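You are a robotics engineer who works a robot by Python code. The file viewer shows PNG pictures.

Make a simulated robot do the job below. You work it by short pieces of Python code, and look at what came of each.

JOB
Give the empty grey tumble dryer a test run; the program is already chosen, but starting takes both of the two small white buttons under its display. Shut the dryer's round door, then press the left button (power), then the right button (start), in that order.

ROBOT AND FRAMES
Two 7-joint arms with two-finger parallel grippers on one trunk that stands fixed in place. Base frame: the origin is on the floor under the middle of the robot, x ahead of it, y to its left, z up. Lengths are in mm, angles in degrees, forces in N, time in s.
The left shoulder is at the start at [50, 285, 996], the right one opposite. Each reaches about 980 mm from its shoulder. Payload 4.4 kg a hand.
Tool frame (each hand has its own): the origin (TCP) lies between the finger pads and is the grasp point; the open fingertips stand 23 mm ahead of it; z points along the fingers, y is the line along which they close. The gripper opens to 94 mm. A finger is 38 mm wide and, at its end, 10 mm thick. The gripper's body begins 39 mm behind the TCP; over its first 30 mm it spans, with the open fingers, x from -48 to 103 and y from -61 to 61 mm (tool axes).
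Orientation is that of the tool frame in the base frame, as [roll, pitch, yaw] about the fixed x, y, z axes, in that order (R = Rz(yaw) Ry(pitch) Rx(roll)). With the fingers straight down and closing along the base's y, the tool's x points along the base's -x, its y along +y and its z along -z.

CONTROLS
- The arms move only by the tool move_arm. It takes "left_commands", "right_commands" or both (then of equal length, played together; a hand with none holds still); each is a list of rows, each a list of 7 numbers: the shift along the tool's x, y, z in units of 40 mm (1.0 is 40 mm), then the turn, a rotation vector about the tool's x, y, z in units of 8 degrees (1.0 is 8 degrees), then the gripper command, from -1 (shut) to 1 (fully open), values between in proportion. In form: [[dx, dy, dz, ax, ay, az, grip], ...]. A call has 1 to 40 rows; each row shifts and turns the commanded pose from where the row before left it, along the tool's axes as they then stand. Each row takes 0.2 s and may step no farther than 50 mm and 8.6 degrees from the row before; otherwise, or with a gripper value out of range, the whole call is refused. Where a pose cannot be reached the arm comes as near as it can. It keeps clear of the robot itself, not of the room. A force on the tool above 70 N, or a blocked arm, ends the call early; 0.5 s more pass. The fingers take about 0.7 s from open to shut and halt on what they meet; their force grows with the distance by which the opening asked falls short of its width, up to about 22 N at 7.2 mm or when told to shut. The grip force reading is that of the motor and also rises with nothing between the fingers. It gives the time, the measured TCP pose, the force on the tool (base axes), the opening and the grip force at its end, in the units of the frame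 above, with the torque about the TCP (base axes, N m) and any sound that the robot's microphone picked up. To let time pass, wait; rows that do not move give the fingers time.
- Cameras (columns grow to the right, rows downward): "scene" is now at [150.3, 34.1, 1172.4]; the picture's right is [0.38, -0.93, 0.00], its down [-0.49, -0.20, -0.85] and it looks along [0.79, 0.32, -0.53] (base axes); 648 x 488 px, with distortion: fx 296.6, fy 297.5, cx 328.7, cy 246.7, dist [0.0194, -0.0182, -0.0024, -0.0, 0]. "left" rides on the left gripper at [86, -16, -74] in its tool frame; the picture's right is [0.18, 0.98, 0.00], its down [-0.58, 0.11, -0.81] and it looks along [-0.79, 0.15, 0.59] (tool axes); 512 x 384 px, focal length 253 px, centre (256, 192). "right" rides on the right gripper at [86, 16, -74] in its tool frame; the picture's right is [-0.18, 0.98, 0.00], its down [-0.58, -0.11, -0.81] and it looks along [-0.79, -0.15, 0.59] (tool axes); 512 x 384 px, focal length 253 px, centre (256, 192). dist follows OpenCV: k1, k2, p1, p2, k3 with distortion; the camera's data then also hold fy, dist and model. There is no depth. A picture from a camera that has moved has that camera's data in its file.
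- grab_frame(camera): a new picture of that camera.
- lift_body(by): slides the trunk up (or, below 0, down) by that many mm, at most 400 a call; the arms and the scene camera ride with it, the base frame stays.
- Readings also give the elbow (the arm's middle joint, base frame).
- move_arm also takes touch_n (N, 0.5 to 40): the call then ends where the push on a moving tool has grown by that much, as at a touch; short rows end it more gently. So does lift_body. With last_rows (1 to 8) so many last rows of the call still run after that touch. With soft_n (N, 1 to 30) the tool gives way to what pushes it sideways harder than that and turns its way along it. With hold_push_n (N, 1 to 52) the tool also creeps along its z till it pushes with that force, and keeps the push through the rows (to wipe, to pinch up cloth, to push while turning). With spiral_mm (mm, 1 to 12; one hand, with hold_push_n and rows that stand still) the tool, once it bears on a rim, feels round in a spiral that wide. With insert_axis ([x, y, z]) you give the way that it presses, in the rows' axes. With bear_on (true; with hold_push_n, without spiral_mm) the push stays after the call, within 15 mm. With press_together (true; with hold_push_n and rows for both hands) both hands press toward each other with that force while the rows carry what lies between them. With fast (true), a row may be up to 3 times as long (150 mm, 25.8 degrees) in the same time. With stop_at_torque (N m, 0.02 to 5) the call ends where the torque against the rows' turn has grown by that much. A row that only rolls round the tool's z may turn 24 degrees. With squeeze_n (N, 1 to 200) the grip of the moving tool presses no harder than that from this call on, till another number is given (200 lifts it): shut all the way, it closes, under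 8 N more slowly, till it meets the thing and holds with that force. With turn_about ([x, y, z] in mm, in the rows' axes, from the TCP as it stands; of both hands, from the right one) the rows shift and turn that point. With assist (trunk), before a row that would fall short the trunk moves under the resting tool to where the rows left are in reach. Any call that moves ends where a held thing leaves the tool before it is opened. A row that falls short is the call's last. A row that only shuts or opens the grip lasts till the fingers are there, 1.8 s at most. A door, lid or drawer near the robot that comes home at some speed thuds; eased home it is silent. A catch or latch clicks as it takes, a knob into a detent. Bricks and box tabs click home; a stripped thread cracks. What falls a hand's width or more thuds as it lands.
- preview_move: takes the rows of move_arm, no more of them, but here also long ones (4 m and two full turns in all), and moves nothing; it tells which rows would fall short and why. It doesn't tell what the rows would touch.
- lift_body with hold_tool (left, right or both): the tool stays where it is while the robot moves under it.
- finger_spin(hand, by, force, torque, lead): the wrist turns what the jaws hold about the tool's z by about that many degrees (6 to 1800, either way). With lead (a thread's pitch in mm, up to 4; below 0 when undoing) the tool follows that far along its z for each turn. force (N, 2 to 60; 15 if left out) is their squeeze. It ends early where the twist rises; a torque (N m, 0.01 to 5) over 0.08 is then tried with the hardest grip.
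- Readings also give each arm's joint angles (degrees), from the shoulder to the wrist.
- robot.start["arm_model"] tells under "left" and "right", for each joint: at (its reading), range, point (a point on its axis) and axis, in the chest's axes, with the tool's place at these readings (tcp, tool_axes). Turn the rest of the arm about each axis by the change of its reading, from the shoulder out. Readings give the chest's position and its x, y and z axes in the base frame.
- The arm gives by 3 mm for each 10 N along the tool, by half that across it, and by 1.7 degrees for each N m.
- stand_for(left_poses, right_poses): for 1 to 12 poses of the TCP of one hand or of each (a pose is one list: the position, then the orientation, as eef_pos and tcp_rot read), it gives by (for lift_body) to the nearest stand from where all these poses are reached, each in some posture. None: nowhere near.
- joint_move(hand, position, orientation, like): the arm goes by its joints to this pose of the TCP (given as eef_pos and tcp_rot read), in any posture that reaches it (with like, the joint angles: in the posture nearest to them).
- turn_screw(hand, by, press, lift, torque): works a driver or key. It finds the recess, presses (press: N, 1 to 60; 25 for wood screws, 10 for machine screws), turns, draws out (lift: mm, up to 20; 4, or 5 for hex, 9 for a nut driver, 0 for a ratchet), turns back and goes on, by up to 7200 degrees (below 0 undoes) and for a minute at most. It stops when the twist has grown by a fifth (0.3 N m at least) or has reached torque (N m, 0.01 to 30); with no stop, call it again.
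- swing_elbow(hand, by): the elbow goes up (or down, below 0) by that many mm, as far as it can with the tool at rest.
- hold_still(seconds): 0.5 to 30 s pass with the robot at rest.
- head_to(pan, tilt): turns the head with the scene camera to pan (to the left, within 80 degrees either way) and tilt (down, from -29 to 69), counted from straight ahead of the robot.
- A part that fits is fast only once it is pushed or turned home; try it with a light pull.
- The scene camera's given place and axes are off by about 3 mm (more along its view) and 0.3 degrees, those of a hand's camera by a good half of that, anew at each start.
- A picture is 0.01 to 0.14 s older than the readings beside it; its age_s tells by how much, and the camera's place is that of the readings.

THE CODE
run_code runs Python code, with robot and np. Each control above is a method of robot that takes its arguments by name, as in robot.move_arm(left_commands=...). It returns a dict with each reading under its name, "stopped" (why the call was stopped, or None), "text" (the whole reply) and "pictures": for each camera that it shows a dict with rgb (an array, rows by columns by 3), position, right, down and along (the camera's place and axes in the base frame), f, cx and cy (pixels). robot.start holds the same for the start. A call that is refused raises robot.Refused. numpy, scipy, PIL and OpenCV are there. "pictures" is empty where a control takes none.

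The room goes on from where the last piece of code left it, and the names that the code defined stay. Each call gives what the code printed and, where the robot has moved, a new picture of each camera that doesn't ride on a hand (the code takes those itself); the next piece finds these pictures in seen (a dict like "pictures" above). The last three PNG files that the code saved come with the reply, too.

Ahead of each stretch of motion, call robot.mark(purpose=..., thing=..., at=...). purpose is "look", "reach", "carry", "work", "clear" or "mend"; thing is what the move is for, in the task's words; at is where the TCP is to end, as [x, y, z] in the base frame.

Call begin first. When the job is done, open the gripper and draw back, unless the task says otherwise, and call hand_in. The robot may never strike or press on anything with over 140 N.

Request:
begin()

```text
The code runs in /workdir/runs/start0.
time_s: 0.0
left_eef_pos: [444.3, 478.2, 956.1]
left_tcp_rot: [180.0, 0.1, 180.0]
left_ft_force: [-0.3, 0.4, 0.0]
left_ft_torque: [0.0, 0.01, 0.02]
left_opening: 93.8
left_grip_force: 0.0
left_joint angles: [55.8, 76.1, -32.1, 118.2, 94.7, -115.2, 39.1]
left_elbow: [151.2, 690.6, 943.2]
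right_eef_pos: [566.9, -10.7, 949.5]
right_tcp_rot: [-180.0, 0.0, 180.0]
right_ft_force: [0.2, 0.3, 0.3]
right_ft_torque: [-0.01, 0.0, 0.01]
right_opening: 93.8
right_grip_force: 0.0
right_joint angles: [87.8, 15.2, -71.1, 92.6, -91.4, 108.4, -103.2]
right_elbow: [459.8, -377.5, 986.0]
trunk travel left (down, up): [-75.0, 488.0]
chest position: [-0.7, 0.6, 995.2]
chest axes: [[1.0, 0.0, 0.0], [0.0, 1.0, 0.0], [0.0, 0.0, 1.0]]
head pan, tilt: [22.3, 31.8]
at 0 s; pictures: scene
```

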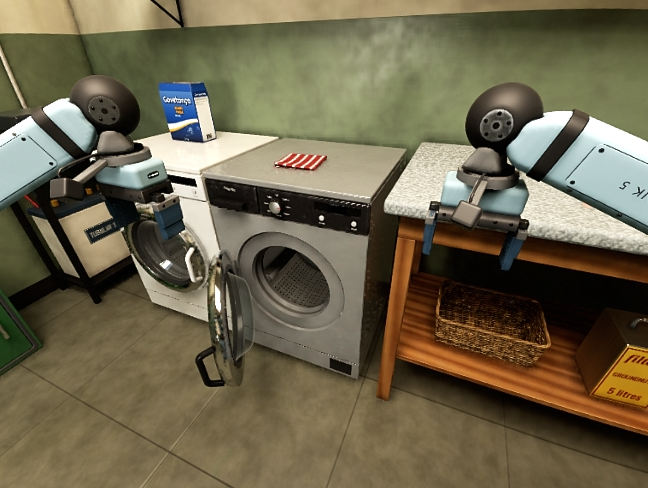

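```python
from PIL import Image
import cv2, json
print(robot.start.keys())
print(json.dumps(robot.start["arm_model"], default=str)[:3000])
P0={}
for c in ["scene","left","right"]:
    r=robot.grab_frame(camera=c)
    P0[c]=r["pictures"][c]
    print({k:v for k,v in P0[c].items() if k!='rgb'})
s=Image.fromarray(P0['scene']['rgb'])
s.crop((180,130,420,400)).resize((1200,1350),Image.LANCZOS).save('s.png')
Image.fromarray(P0['left']['rgb']).resize((1024,768),Image.LANCZOS).save('l.png')
Image.fromarray(P0['right']['rgb']).resize((1024,768),Image.LANCZOS).save('r.png')
```

```text
dict_keys(['stopped', 'text', 'time_s', 'left_eef_pos', 'left_tcp_rot', 'left_ft_force', 'left_ft_torque', 'left_opening', 'left_grip_force', 'left_joint angles', 'left_elbow', 'right_eef_pos', 'right_tcp_rot', 'right_ft_force', 'right_ft_torque', 'right_opening', 'right_grip_force', 'right_joint angles', 'right_elbow', 'trunk travel left (down, up)', 'chest position', 'chest axes', 'head pan, tilt', 'pictures', 'arm_model'])
{"left": {"at": [55.77, 76.12, -32.1, 118.2, 94.75, -115.17, 39.13], "range": [[-66.0, 170.0], [-23.0, 147.0], [-147.0, 147.0], [2.0, 144.0], [-164.0, 164.0], [-115.0, 115.0], [-172.0, 172.0]], "point": [[50.0, 209.4, 0.0], [50.0, 285.0, 0.0], [75.0, 407.3, -17.0], [151.4, 690.2, -48.5], [253.3, 633.0, 7.4], [444.2, 477.6, 123.1], [444.2, 477.6, 68.1]], "axis": [[0.0, -1.0, 0.0], [0.5625, 0.0, 0.8268], [-0.1983, -0.9708, 0.1349], [0.381, -0.2032, -0.902], [-0.7021, 0.5712, -0.4252], [-0.631, -0.7757, 0.0], [0.0001, 0.0, 1.0]], "slides": [false, false, false, false, false, false, false], "tcp": [444.2, 477.6, -38.9], "tool_axes": [[-1.0, 0.0, 0.0001], [0.0, 1.0, 0.0], [-0.0001, 0.0, -1.0]]}, "right": {"at": [87.75, 15.21, -71.1, 92.56, -91.44, 108.38, -103.24], "range": [[-66.0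, 170.0], [-23.0, 147.0], [-147.0, 147.0], [2.0, 144.0], [-164.0, 164.0], [-115.0, 115.0], [-172.0, 172.0]], "point": [[50.0, -209.4, 0.0], [50.0, -285.0, 0.0], [171.5, -318.1, -4.8], [460.2, -376.9, -9.6], [507.5, -263.1, 30.3], [566.6, -11.8, 116.0], [566.6, -11.8, 61.0]], "axis": [[0.0, -1.0, 0.0], [-0.0392, 0.0, -0.9992], [0.9642, -0.2623, -0.0379], [-0.0478, -0.3126, 0.9487], [0.2173, 0.9238, 0.3153], [-0.9734, 0.229, 0.0], [0.0, 0.0, -1.0]], "slides": [false, false, false, false, false, false, false], "tcp": [566.6, -11.8, -46.0], "tool_axes": [[-1.0, -0.0001, 0.0], [-0.0001, 1.0, 0.0], [0.0, 0.0, -1.0]]}}
{'position': array([ 150.3,   34.1, 1172.4]), 'right': array([ 0.3797, -0.9251,  0.    ]), 'down': array([-0.4878, -0.2002, -0.8497]), 'along': array([ 0.7861,  0.3226, -0.5273]), 'f': 296.6, 'cx': 328.7, 'cy': 246.7, 'fy': 297.5, 'dist': array([ 0.0194, -0.0182, -0.0024, -0.    ,  0.    ]), 'model': 'radial', 'age_s': 0.036}
{'position': array([ 357.9,  461.6, 1031. ]), 'right': array([-0.1849,  0.9828,  0.0012]), 'down': array([0.5821, 0.1086, 0.8058]), 'along': array([ 0.7918,  0.1497, -0.5922]), 'f': 252.9, 'cx': 256.0, 'cy': 192.0, 'age_s': 0.037}
{'position': array([ 481.3,    4.5, 1023.9]), 'right': array([ 0.1825,  0.9832, -0.    ]), 'down': array([ 0.5809, -0.1078,  0.8068]), 'along': array([ 0.7932, -0.1473, -0.5908]), 'f': 252.9, 'cx': 256.0, 'cy': 192.0, 'age_s': 0.043}
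at 0 s; pictures: s.png, l.png, r.png
```

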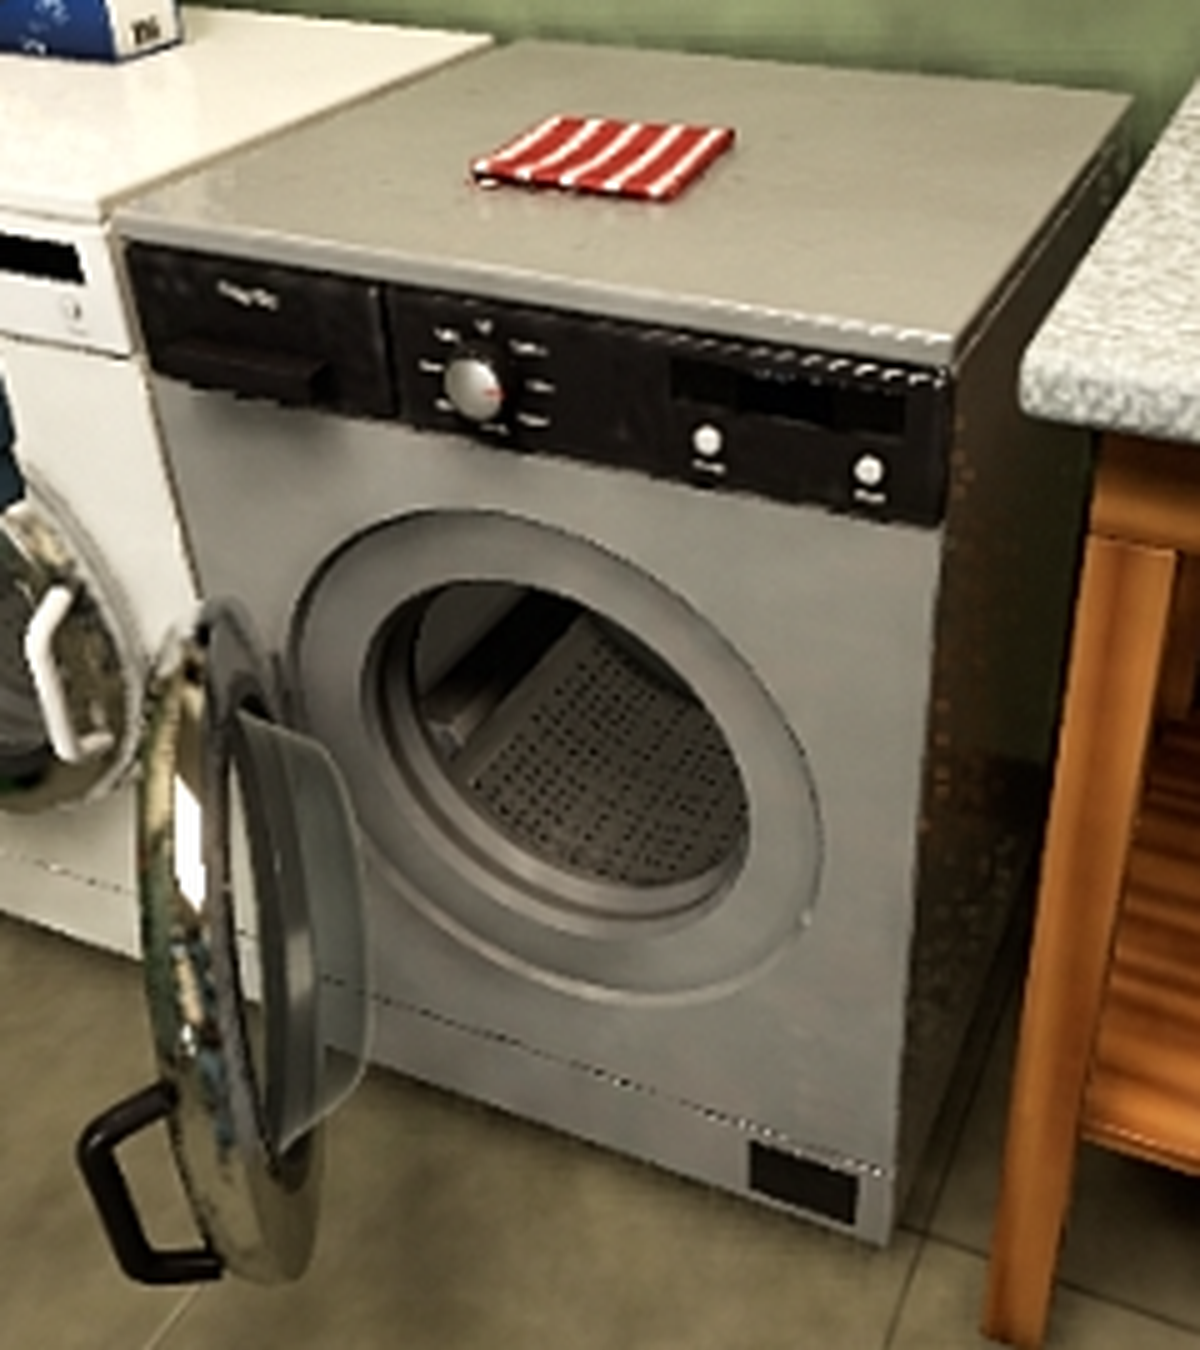

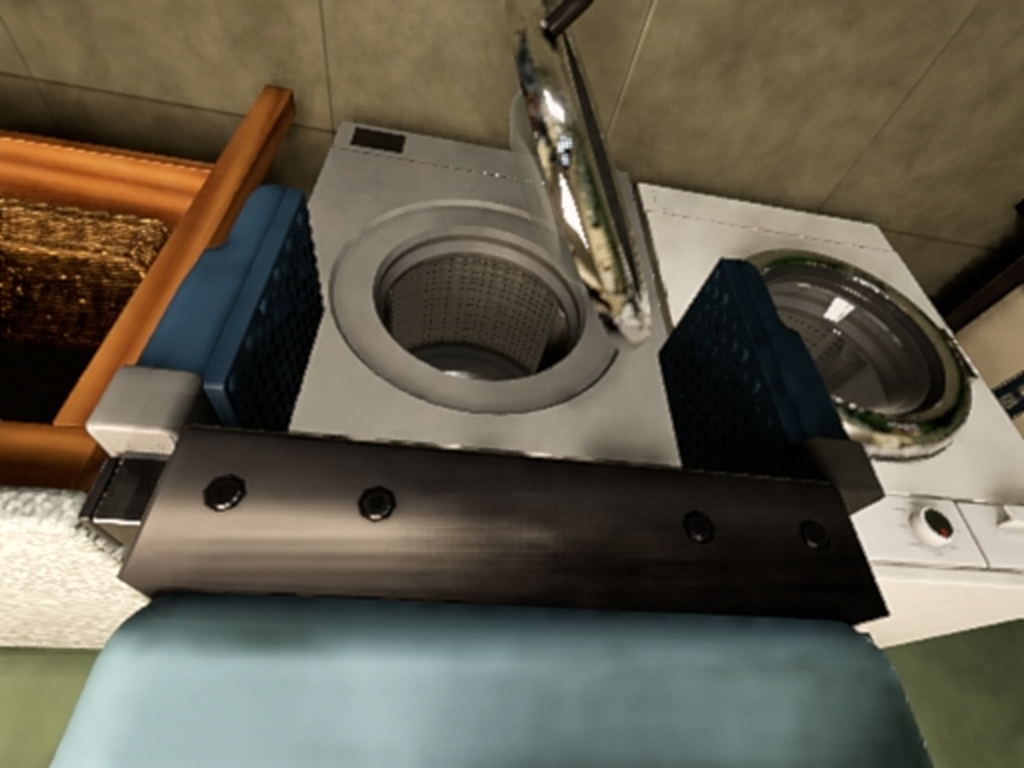

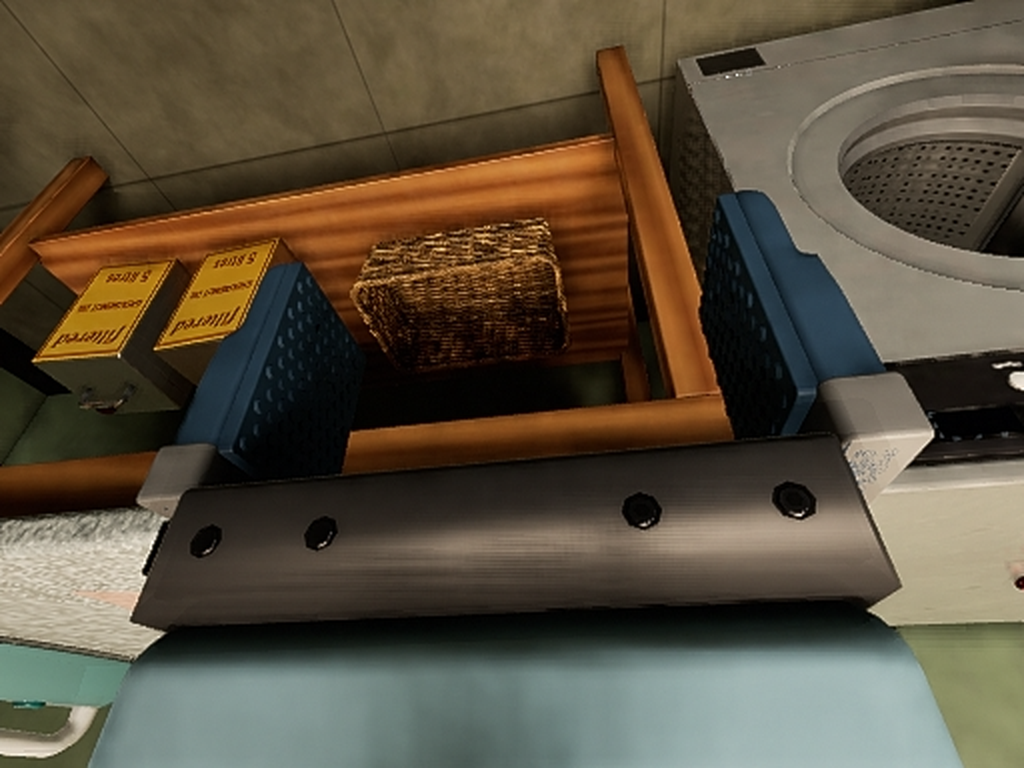

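```python
from scipy.spatial.transform import Rotation as Rot
from PIL import ImageDraw
def ray(p,u,v):
    fx=p['f']; fy=p.get('fy',fx)
    if 'dist' in p:
        K=np.array([[fx,0,p['cx']],[0,fy,p['cy']],[0,0,1.]])
        x,y=cv2.undistortPoints(np.array([[[u,v]]],float),K,np.array(p['dist'],float))[0,0]
    else:
        x,y=(u-p['cx'])/fx,(v-p['cy'])/fy
    d=x*np.array(p['right'])+y*np.array(p['down'])+np.array(p['along'])
    return np.array(p['position'],float),d/np.linalg.norm(d)
def proj(p,X):
    X=np.atleast_2d(np.array(X,float))-np.array(p['position'])
    c=np.stack([X@np.array(p['right']),X@np.array(p['down']),X@np.array(p['along'])],1)
    fx=p['f']; fy=p.get('fy',fx)
    K=np.array([[fx,0,p['cx']],[0,fy,p['cy']],[0,0,1.]])
    uv,_=cv2.projectPoints(c,np.zeros(3),np.zeros(3),K,np.array(p.get('dist',[0,0,0,0,0]),float))
    return uv[:,0]
def tri(*obs):
    A=np.zeros((3,3));b=np.zeros(3);rs=[]
    for p,u,v in obs:
        o,d=ray(p,u,v);M=np.eye(3)-np.outer(d,d);A+=M;b+=M@o;rs.append((o,M))
    X=np.linalg.solve(A,b)
    return X,[round(float(np.linalg.norm(M@(X-o))),1) for o,M in rs]
def onplane(p,u,v,n,c):
    o,d=ray(p,u,v);n=np.array(n,float);return o+d*(c-n@o)/(n@d)
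def crop(p,box,sc,name,pts=None,grid=10,gain=1.0):
    rgb=p['rgb']
    if gain!=1.0: rgb=(255*(rgb/255.)**(1/gain)).astype(np.uint8)
    im=Image.fromarray(rgb).crop(box).resize(((box[2]-box[0])*sc,(box[3]-box[1])*sc),Image.BICUBIC)
    d=ImageDraw.Draw(im)
    if grid:
        for x in range((box[0]//grid+1)*grid,box[2],grid):
            X=(x+0.5-box[0])*sc; d.line([(X,0),(X,8)],fill=(255,255,0)); d.text((X+2,8),str(x),fill=(255,255,0))
        for y in range((box[1]//grid+1)*grid,box[3],grid):
            Y=(y+0.5-box[1])*sc; d.line([(0,Y),(8,Y)],fill=(255,255,0)); d.text((10,Y-5),str(y),fill=(255,255,0))
    if pts is not None:
        for u,v in proj(p,pts):
            X=(u+0.5-box[0])*sc;Y=(v+0.5-box[1])*sc
            d.ellipse([X-2,Y-2,X+2,Y+2],fill=(255,0,255))
    im.save(name)
S,L,R=P0['scene'],P0['left'],P0['right']
def sc5(x,y): return (S,180+x/5-0.5,130+y/5-0.5)
def h2(p,x,y): return (p,x/2-0.5,y/2-0.5)
print('bottom right corner',tri(sc5(888,1245),h2(L,343,122),h2(R,678,60)))
print('vent TL',tri(sc5(750,1140),h2(L,403,153),h2(R,766,65)))
print('vent TR',tri(sc5(858,1180),h2(L,350,144),h2(R,703,76)))
print('vent BR',tri(sc5(854,1226),h2(L,357,127),h2(R,695,59)))
print('vent BL',tri(sc5(750,1186),h2(L,406,135),h2(R,756,48)))
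print('floor',onplane(*sc5(888,1245),[0,0,1],0))
crop(S,(185,235,275,400),8,'s.png',gain=1.3)
crop(L,(230,0,350,190),7,'l.png',gain=1.3)
crop(S,(300,185,380,240),14,'r.png',gain=1.5)
```

```text
bottom right corner (array([914.75073981, 222.26314369,  21.76436127]), [7.2, 6.4, 1.5])
vent TL (array([914.06531251, 349.18720414,  98.27616537]), [6.5, 7.4, 2.4])
vent TR (array([914.46872172, 250.20293561,  95.65652219]), [5.3, 5.9, 1.2])
vent BR (array([914.44874318, 251.23480118,  31.33880806]), [6.4, 6.2, 0.3])
vent BL (array([909.05266052, 347.61508586,  42.59366105]), [7.4, 8.3, 2.4])
floor [936.83865979 222.74951945   0.        ]
at 0 s; pictures: s.png, l.png, r.png
```

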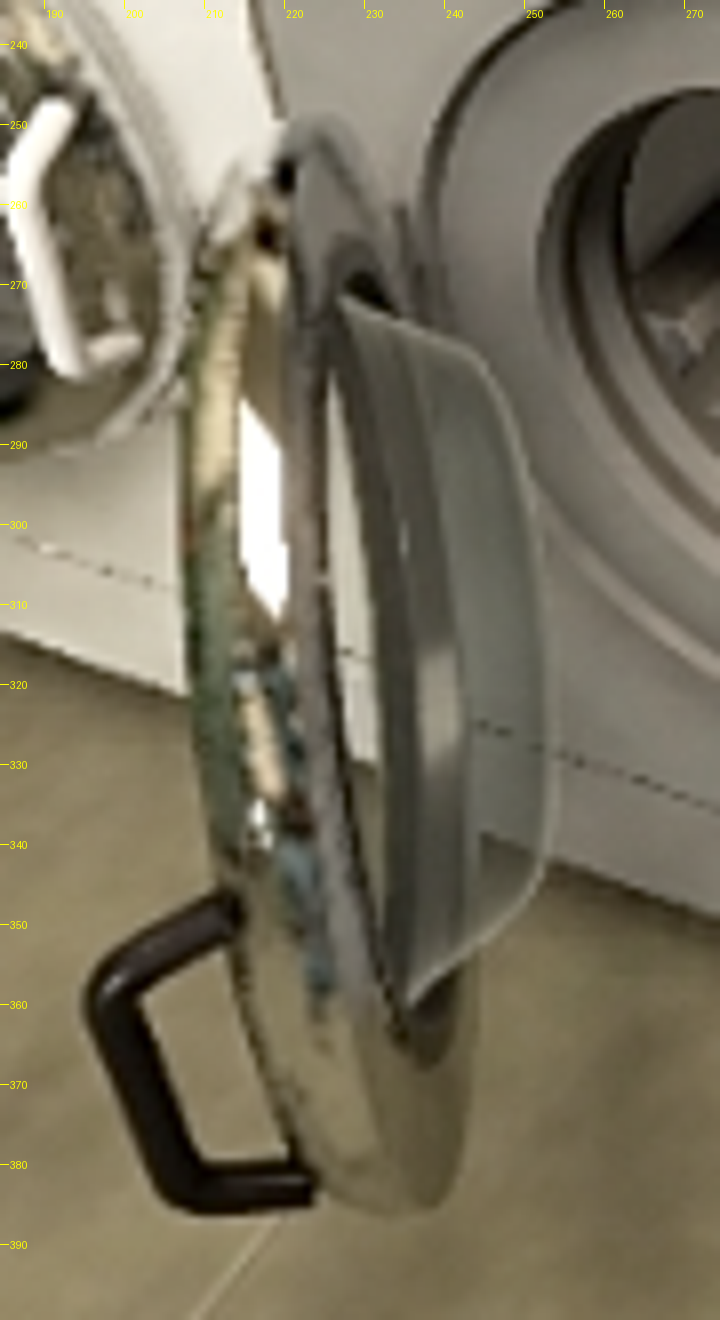

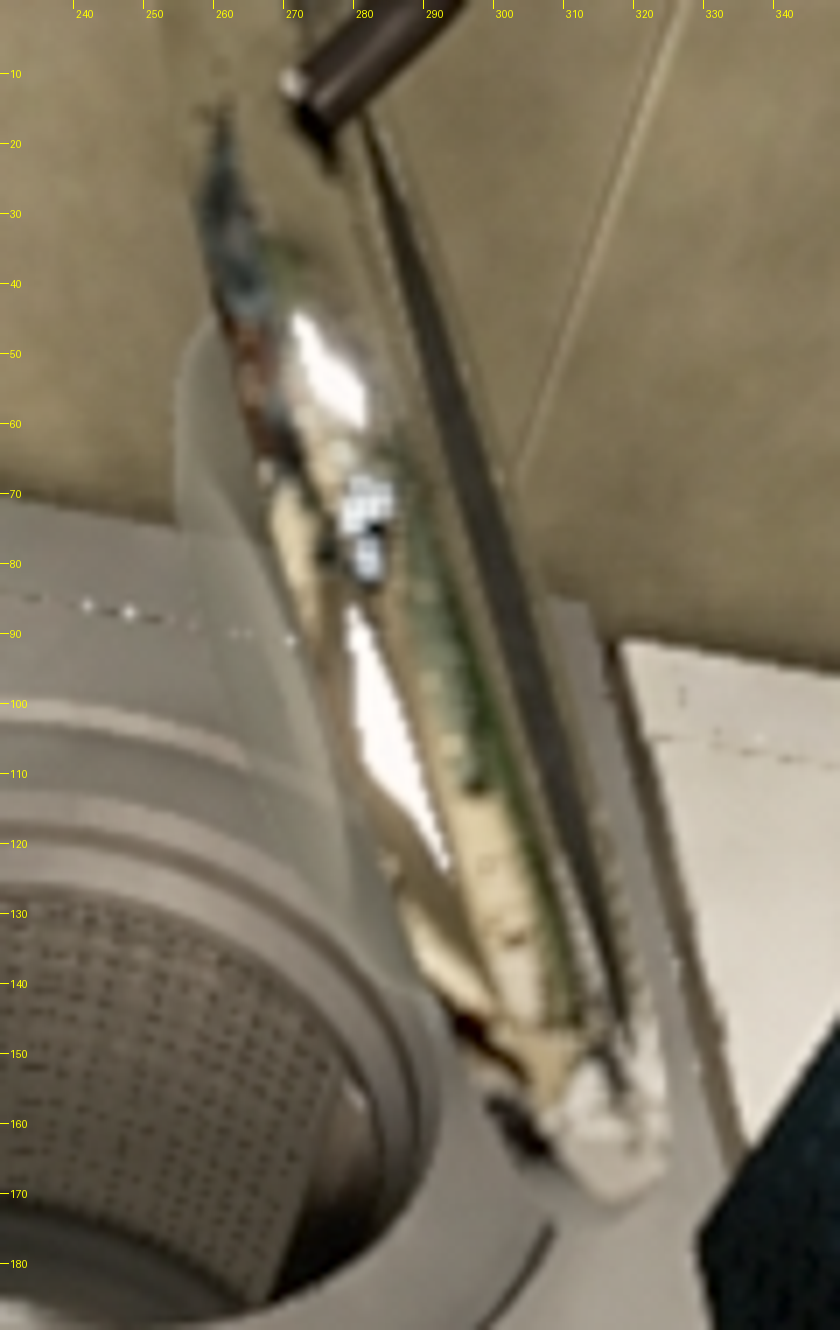

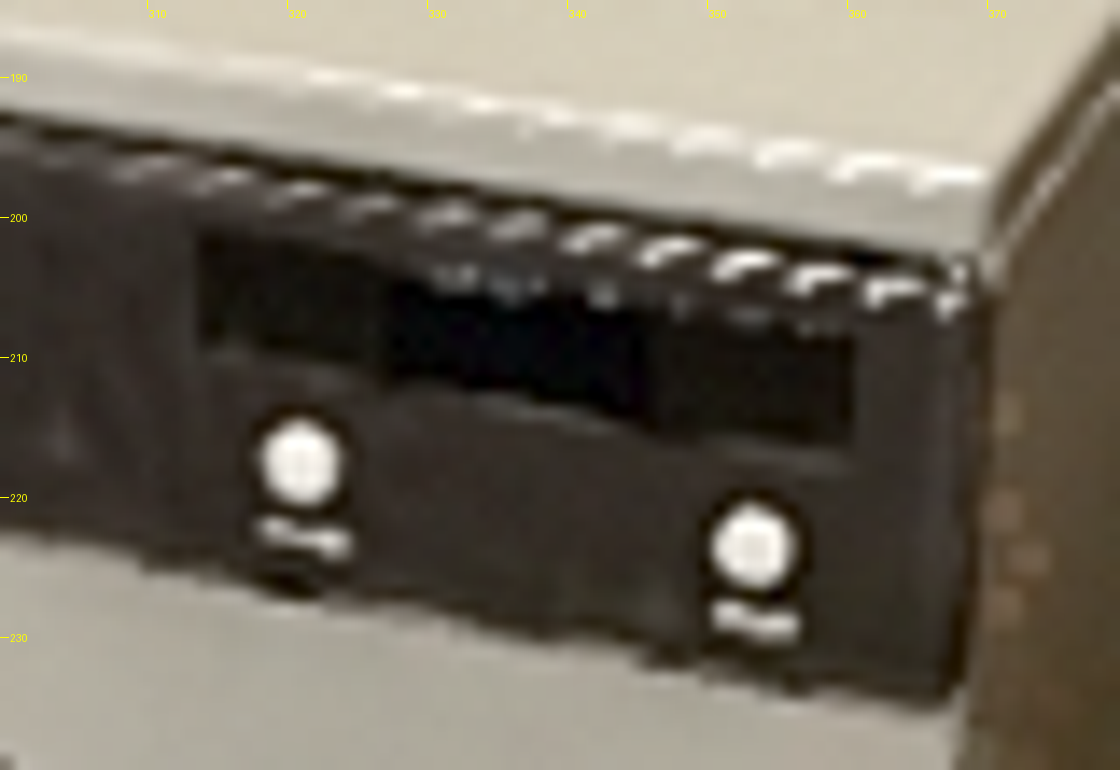

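```python
crop(S,(195,160,380,385),6,'s.png',gain=1.2)
crop(L,(140,40,350,230),6,'l.png',gain=1.2)
crop(R,(320,0,512,240),6,'r.png',gain=1.2)
```

```text
at 0 s; pictures: s.png, l.png, r.png
```

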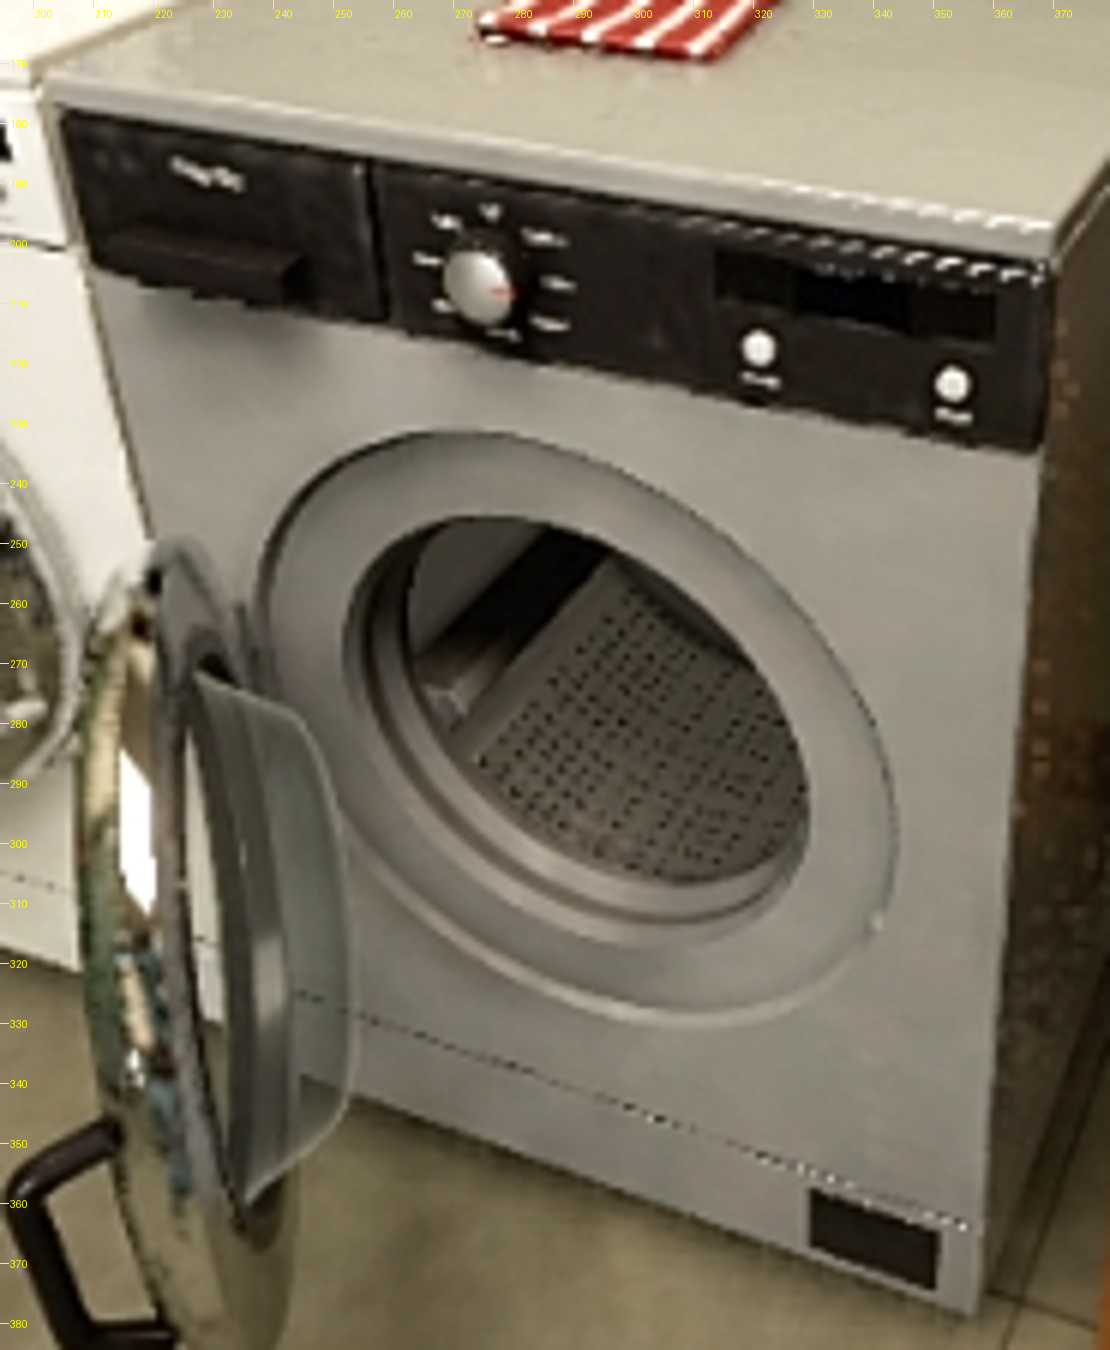

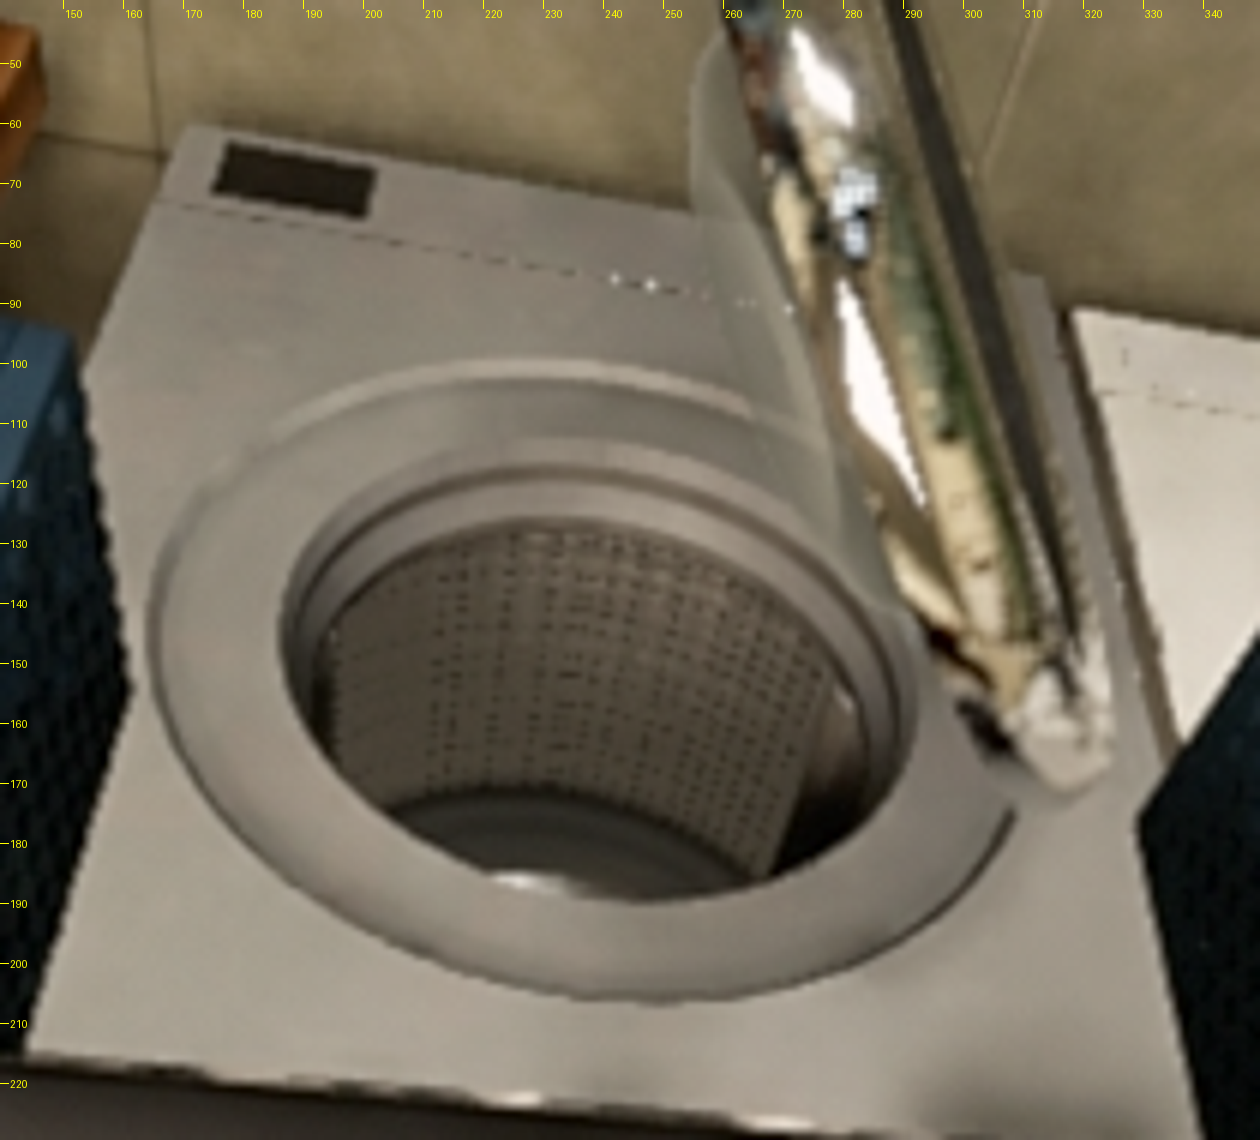

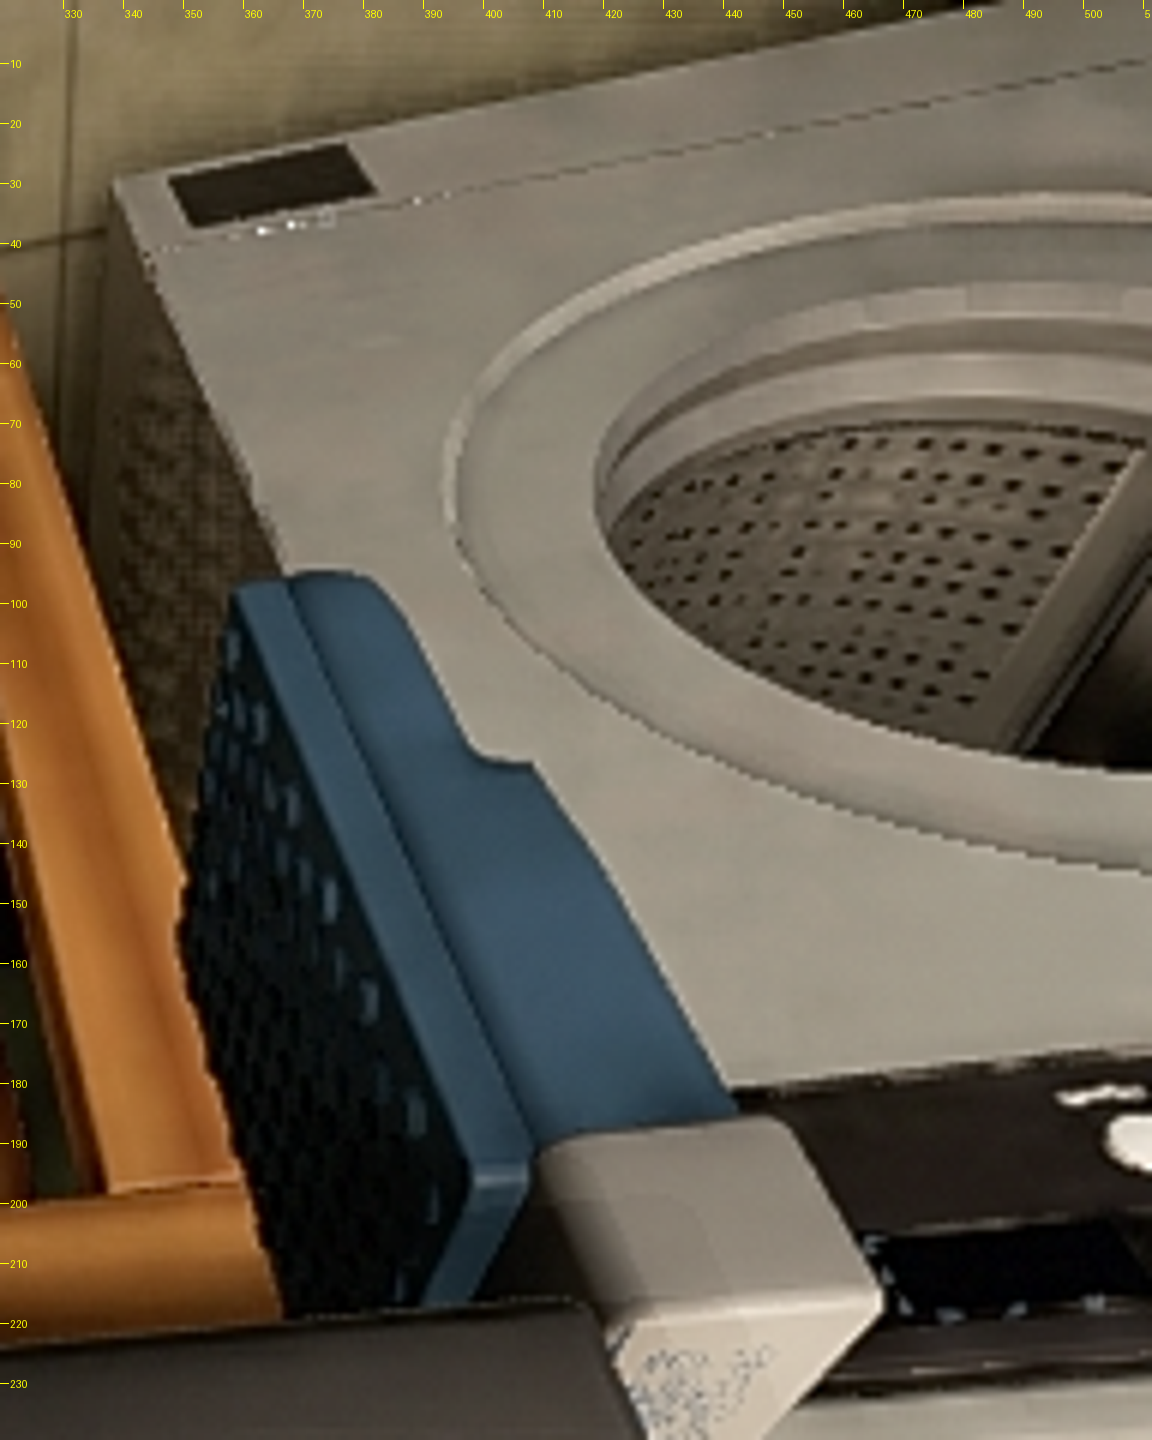

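```python
from scipy.optimize import least_squares
def cp(p,box,sc): return lambda x,y:(p,box[0]+x/sc-0.5,box[1]+y/sc-0.5)
s6=cp(S,(195,160),6); l6=cp(L,(140,40),6); r6=cp(R,(320,0),6)
outer=[s6(*a) for a in [(470,430),(350,460),(285,530),(257,620),(600,460),(720,530),(830,650),(890,770),(898,850),(870,940),(790,1005),(700,1026),(560,1000),(430,925)]]+\
 [l6(*a) for a in [(540,358),(400,374),(270,430),(170,540),(147,640),(180,760),(280,870),(450,965),(650,1003),(850,962),(980,870),(700,380)]]+\
 [r6(*a) for a in [(1040,191),(850,205),(680,250),(540,325),(460,410),(443,490),(490,605),(620,712),(800,792),(1000,850),(1140,874)]]
inner=[s6(*a) for a in [(500,516),(400,542),(350,610),(344,670),(600,546),(700,616),(780,720),(810,810),(780,895),(670,945)]]+\
 [l6(*a) for a in [(560,437),(380,488),(290,580),(281,650),(330,760),(450,856),(650,902),(820,860),(900,770)]]+\
 [r6(*a) for a in [(1020,281),(800,318),(650,390),(594,480),(630,575),(760,670),(950,742),(1140,773)]]
def fitring(obs):
    def res(q):
        x0,y0,z0,r,a=q; n=np.array([np.cos(a),np.sin(a),0]);C=np.array([x0,y0,z0])
        return [np.linalg.norm(onplane(*o,n,n@C)-C)-r for o in obs]
    f=least_squares(res,[915,520,450,200,0]);return f.x.round(3),np.std(f.fun)
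print(fitring(outer));print(fitring(inner))
for nm,o in dict(topL=s6(48,82),topR=s6(1055,228),panelBL=s6(92,270),panelBR=s6(1037,454),bBR=s6(978,1315),b2=s6(350,1097),lBL=l6(1045,275),lBR=l6(190,125),rBR=r6(112,180),rb=r6(1000,0)).items():
    print(nm,onplane(*o,[1,0,0],915).round(0))
print('power',tri((S,321,217.6),(R,511,190)))
print('power lbl',tri((S,321.3,222.9),(R,503,182)))
print('handle top foot',tri((S,213.5,348.5),(L,274,14)))
```

```text
(array([9.06556e+02, 5.15167e+02, 4.47445e+02, 2.27771e+02, 1.10000e-02]), np.float64(4.689386082500619))
(array([9.19117e+02, 5.18361e+02, 4.45236e+02, 1.66828e+02, 4.00000e-03]), np.float64(3.356832946565011))
topL [915. 818. 845.]
topR [915. 222. 851.]
panelBL [915. 817. 729.]
panelBR [915. 222. 730.]
bBR [915. 216.  32.]
b2 [915. 745.  22.]
lBL [915. 824.   1.]
lBR [915. 222.   7.]
rBR [915. 223.  20.]
rb [915. 700.  13.]
power (array([898.05400077, 366.42906826, 768.61981054]), [0.5, 0.5])
power lbl (array([903.27172726, 367.98002941, 747.60094811]), [0.6, 0.6])
handle top foot (array([523.78998686, 523.68844736, 519.54774153]), [3.2, 3.2])
at 0 s; pictures: none, as the robot has not moved
```

```python
for nm,(u,v,z) in dict(topfoot=(213.5,348.5,520),topcorner=(198.5,358.5,520),botcorner=(208,383,373),botfoot=(223,382.5,373)).items():
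    print(nm,onplane(S,u,v,[0,0,1],z).round(0))
print('hinge top/bottom on x=900',onplane(S,234.5,259.5,[1,0,0],900).round(0),onplane(S,237,274,[1,0,0],900).round(0))
def doorpts(th,hx,hy,r,off,cy=518,cz=446,n=60):
    # closed door: circle of radius r at x=hx-off
    a=np.linspace(0,2*np.pi,n,endpoint=False)
    s=(hy-cy)+r*np.cos(a); z=cz+r*np.sin(a)
    t=np.radians(th); d=np.array([-np.sin(t),-np.cos(t),0]); nn=np.array([-np.cos(t),np.sin(t),0])
    return np.array([hx,hy,0])+s[:,None]*d+off*nn+z[:,None]*np.array([0,0,1])
pts=np.vstack([doorpts(55,895,752,222,0),doorpts(55,895,752,200,40)])
crop(S,(185,235,275,400),8,'s.png',gain=1.3,pts=pts)
crop(L,(230,0,350,190),7,'l.png',gain=1.3,pts=pts)
crop(L,(360,110,500,240),8,'r.png',gain=1.5)
```

```text
topfoot [527. 523. 520.]
topcorner [487. 537. 520.]
botcorner [507. 563. 373.]
botfoot [525. 524. 373.]
hinge top/bottom on x=900 [900. 740. 516.] [900. 743. 445.]
at 0 s; pictures: s.png, l.png, r.png
```

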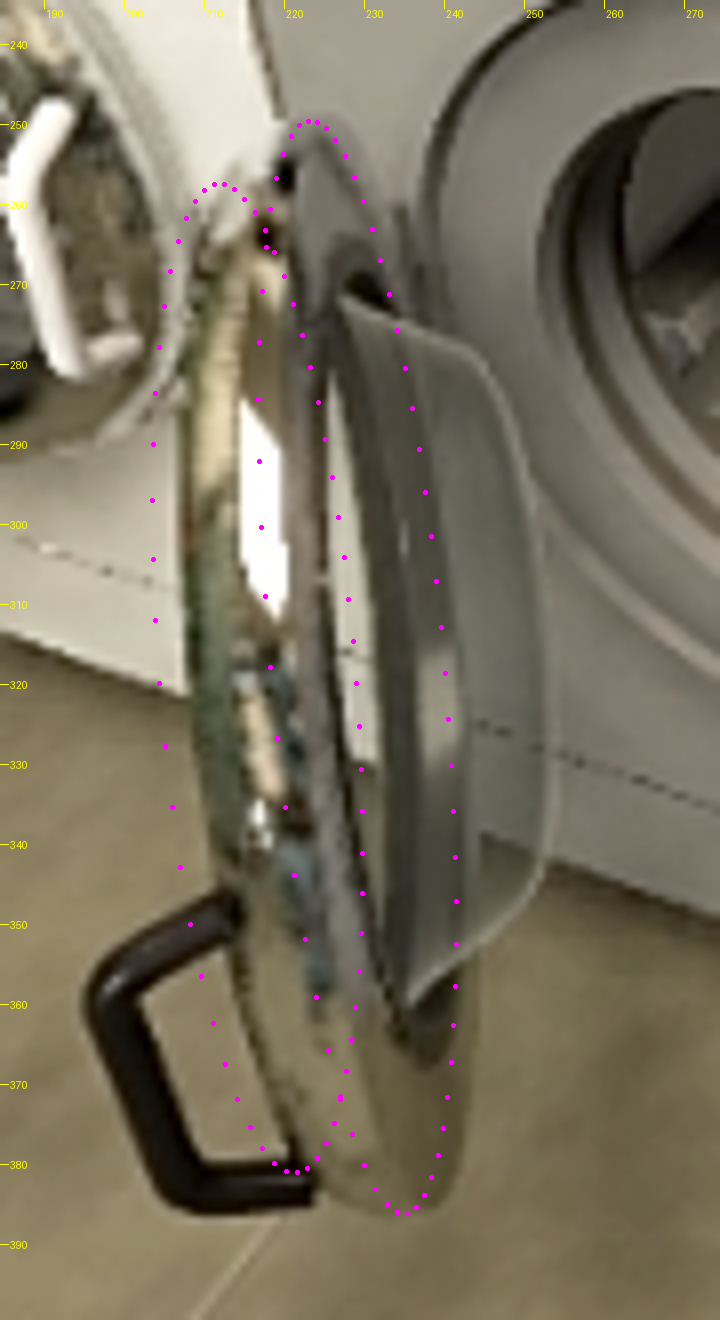

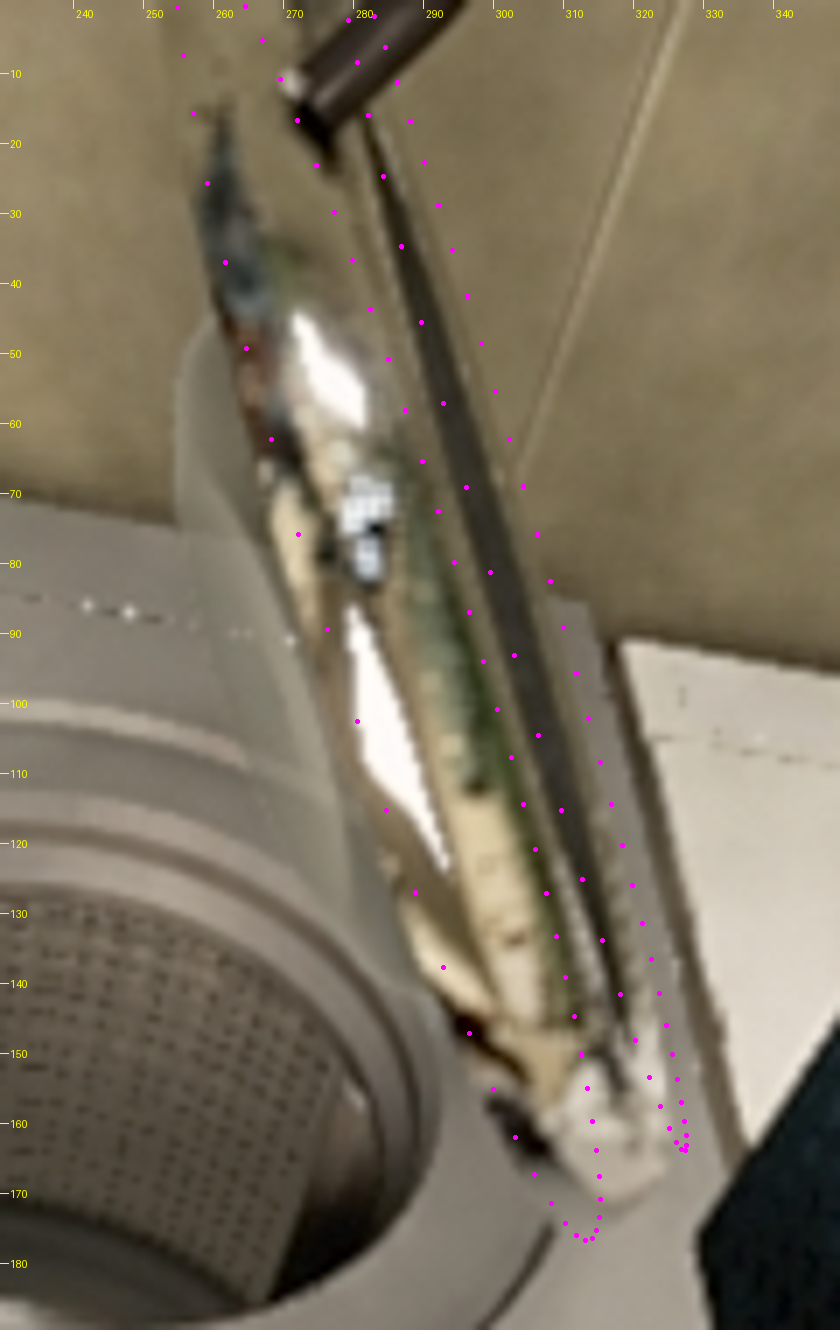

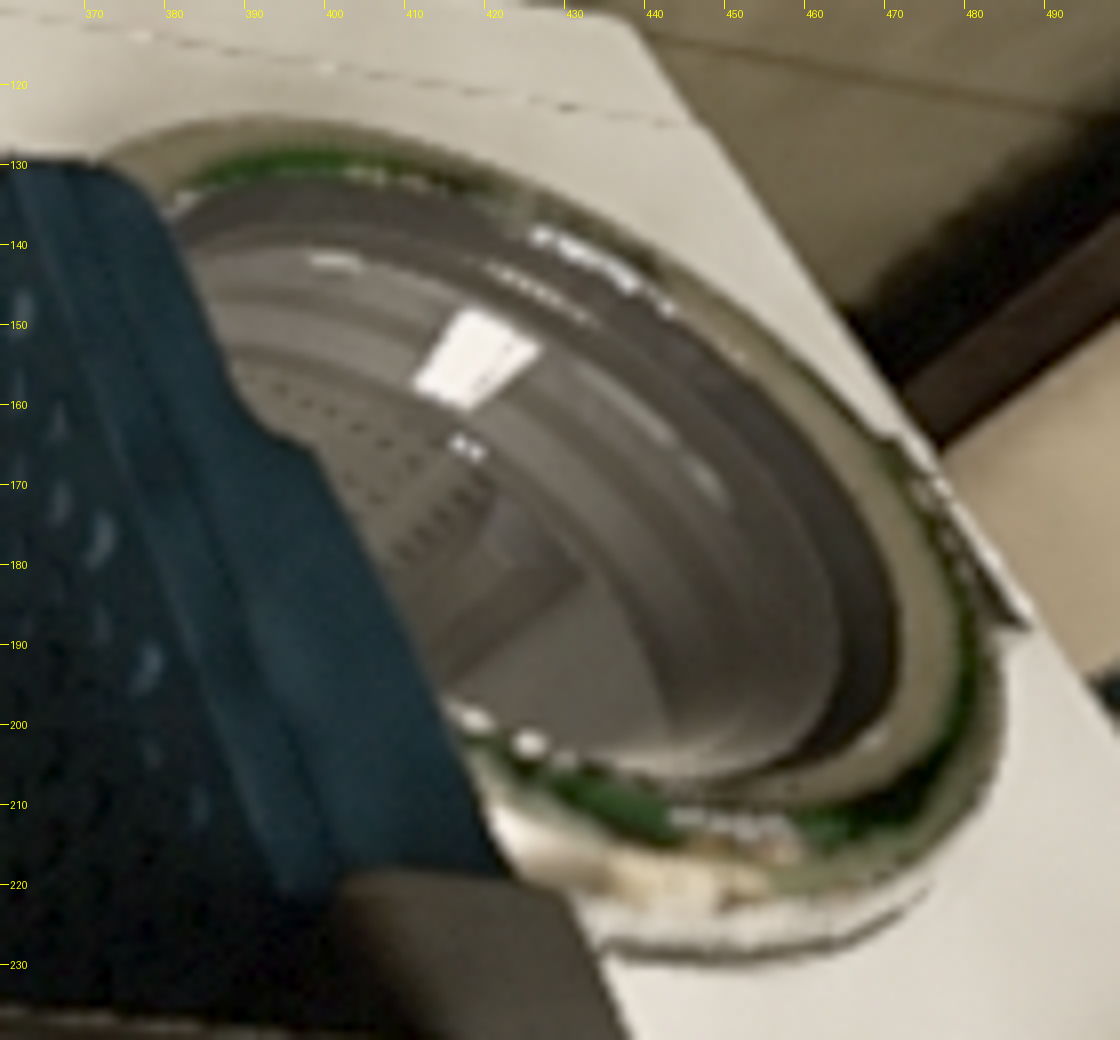

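```python
from scipy.spatial.transform import Slerp
def ori(yaw,down):
    a,p=np.radians(down),np.radians(yaw)
    z=np.array([np.cos(a)*np.cos(p),np.cos(a)*np.sin(p),-np.sin(a)]);y=np.array([-np.sin(p),np.cos(p),0.])
    return np.column_stack([np.cross(y,z),y,z])
def pose(r,h='left'):
    return np.array(r[h+'_eef_pos'],float),Rot.from_euler('xyz',r[h+'_tcp_rot'],degrees=True).as_matrix()
def rows_from(start,poses,grips):
    p,Rm=start;out=[]
    if np.isscalar(grips): grips=[grips]*len(poses)
    for (q,Rq),g in zip(poses,grips):
        out.append([*(Rm.T@(q-p)/40),*(Rot.from_matrix(Rm.T@Rq).as_rotvec(degrees=True)/8),float(g)]);p,Rm=q,Rq
    return [[float(v) for v in r] for r in out]
def steps(rows):
    a=np.array(rows);return (np.linalg.norm(a[:,:3],axis=1)*40).round(1),(np.linalg.norm(a[:,3:6],axis=1)*8).round(1)
def bez(pts,t):
    pts=[np.array(p,float) for p in pts]
    while len(pts)>1: pts=[(1-t)*a+t*b for a,b in zip(pts[:-1],pts[1:])]
    return pts[0]
def ease(n,k=2):
    w=np.minimum(1,np.minimum((np.arange(n)+1)/(k+1),(n-np.arange(n))/(k+1)));return np.cumsum(w)/w.sum()
def curve(ctrl,R0,R1,n,k=2):
    tt=np.linspace(0,1,400);P=np.array([bez(ctrl,t) for t in tt]);Ls=np.r_[0,np.cumsum(np.linalg.norm(np.diff(P,axis=0),axis=1))];Ls/=Ls[-1]
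    sl=Slerp([0,1],Rot.from_matrix([R0,R1]))
    return [(bez(ctrl,np.interp(e,Ls,tt)),sl(min(e,1)).as_matrix()) for e in ease(n,k)]
H=np.array([895.,750,0]); CS,CZ,OFF=366.,580.,34.
def doorframe(th):
    t=np.radians(th);return np.array([-np.sin(t),-np.cos(t),0]),np.array([-np.cos(t),np.sin(t),0])
def pushpose(th,gap=0,down=22):
    d,n=doorframe(th);Rm=ori(-0.85*max(th,0),down)
    tip=H+CS*d+(OFF+gap)*n+[0,0,CZ]
    return tip-23*Rm[:,2],Rm
cur=pose(robot.start)
d,n=doorframe(55)
pC,RC=pushpose(55,15)
pB=pC+95*n+[0,0,85];RB=ori(-34,45)
print(pB,pC,pushpose(0)[0])
path1=curve([cur[0],cur[0]+[0,90,-90],pB+[-5,-15,100],pB],cur[1],RB,11)
path2=curve([pB,pB+[5,5,-50],pC+50*n,pC],RB,RC,6,1)
path3=[pushpose(t) for t in np.linspace(55,0,12)]
pb1=(np.array([820.,366,768]),ori(0,0)); pb2=(np.array([880.,366,768]),ori(0,0)); pb3=(np.array([880.,275,768]),ori(0,0))
rows=rows_from(cur,path1+path2+path3+[pb1,pb2,pb3],-1)
print(steps(rows))
print(robot.preview_move(left_commands=rows)['text'])
print('table leg foot',onplane(S,383,399,[0,0,1],0).round(0), tri(sc5(1015,1345),h2(L,278,88),h2(R,610,48)))
for z in (880,900,920): print('table corner',onplane(S,384.5,203,[0,0,1],z).round(0))
print(tri((S,384.5,207),h2(L,120,560)))
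```

```text
[497.98366102 673.56159615 673.61595165] [552.47342247 595.74215194 588.61595165] [839.67477134 384.         588.61595165]
(array([ 13.1,  26.2,  39.3,  39.3,  39.3,  39.3,  39.3,  39.3,  39.3,
        26.2,  13.1,  14.2,  28.3,  28.3,  28.4,  28.4,  14.2,  15. ,
        32.5,  32.4,  32.4,  32.4,  32.4,  32.4,  32.3,  32.3,  32.3,
        32.3,  32.3, 181.4,  60. ,  91. ]), array([ 2.1,  4.1,  6.2,  6.2,  6.2,  6.2,  6.2,  6.2,  6.2,  4.1,  2.1,
        2.6,  5.3,  5.3,  5.3,  5.3,  2.6,  0. ,  4.2,  4.3,  4.2,  4.3,
        4.3,  4.2,  4.2,  4.3,  4.3,  4.3,  4.3, 22. ,  0. ,  0. ]))
every row is in reach
table leg foot [889.  96.   0.] (array([878.21937628, 103.0929197 ,   8.37046944]), [7.3, 5.8, 3.2])
table corner [825. 163. 880.]
table corner [778. 155. 900.]
table corner [732. 146. 920.]
(array([896.92365565, 179.50139315, 860.21552015]), [21.6, 21.6])
at 0 s; pictures: scene
```

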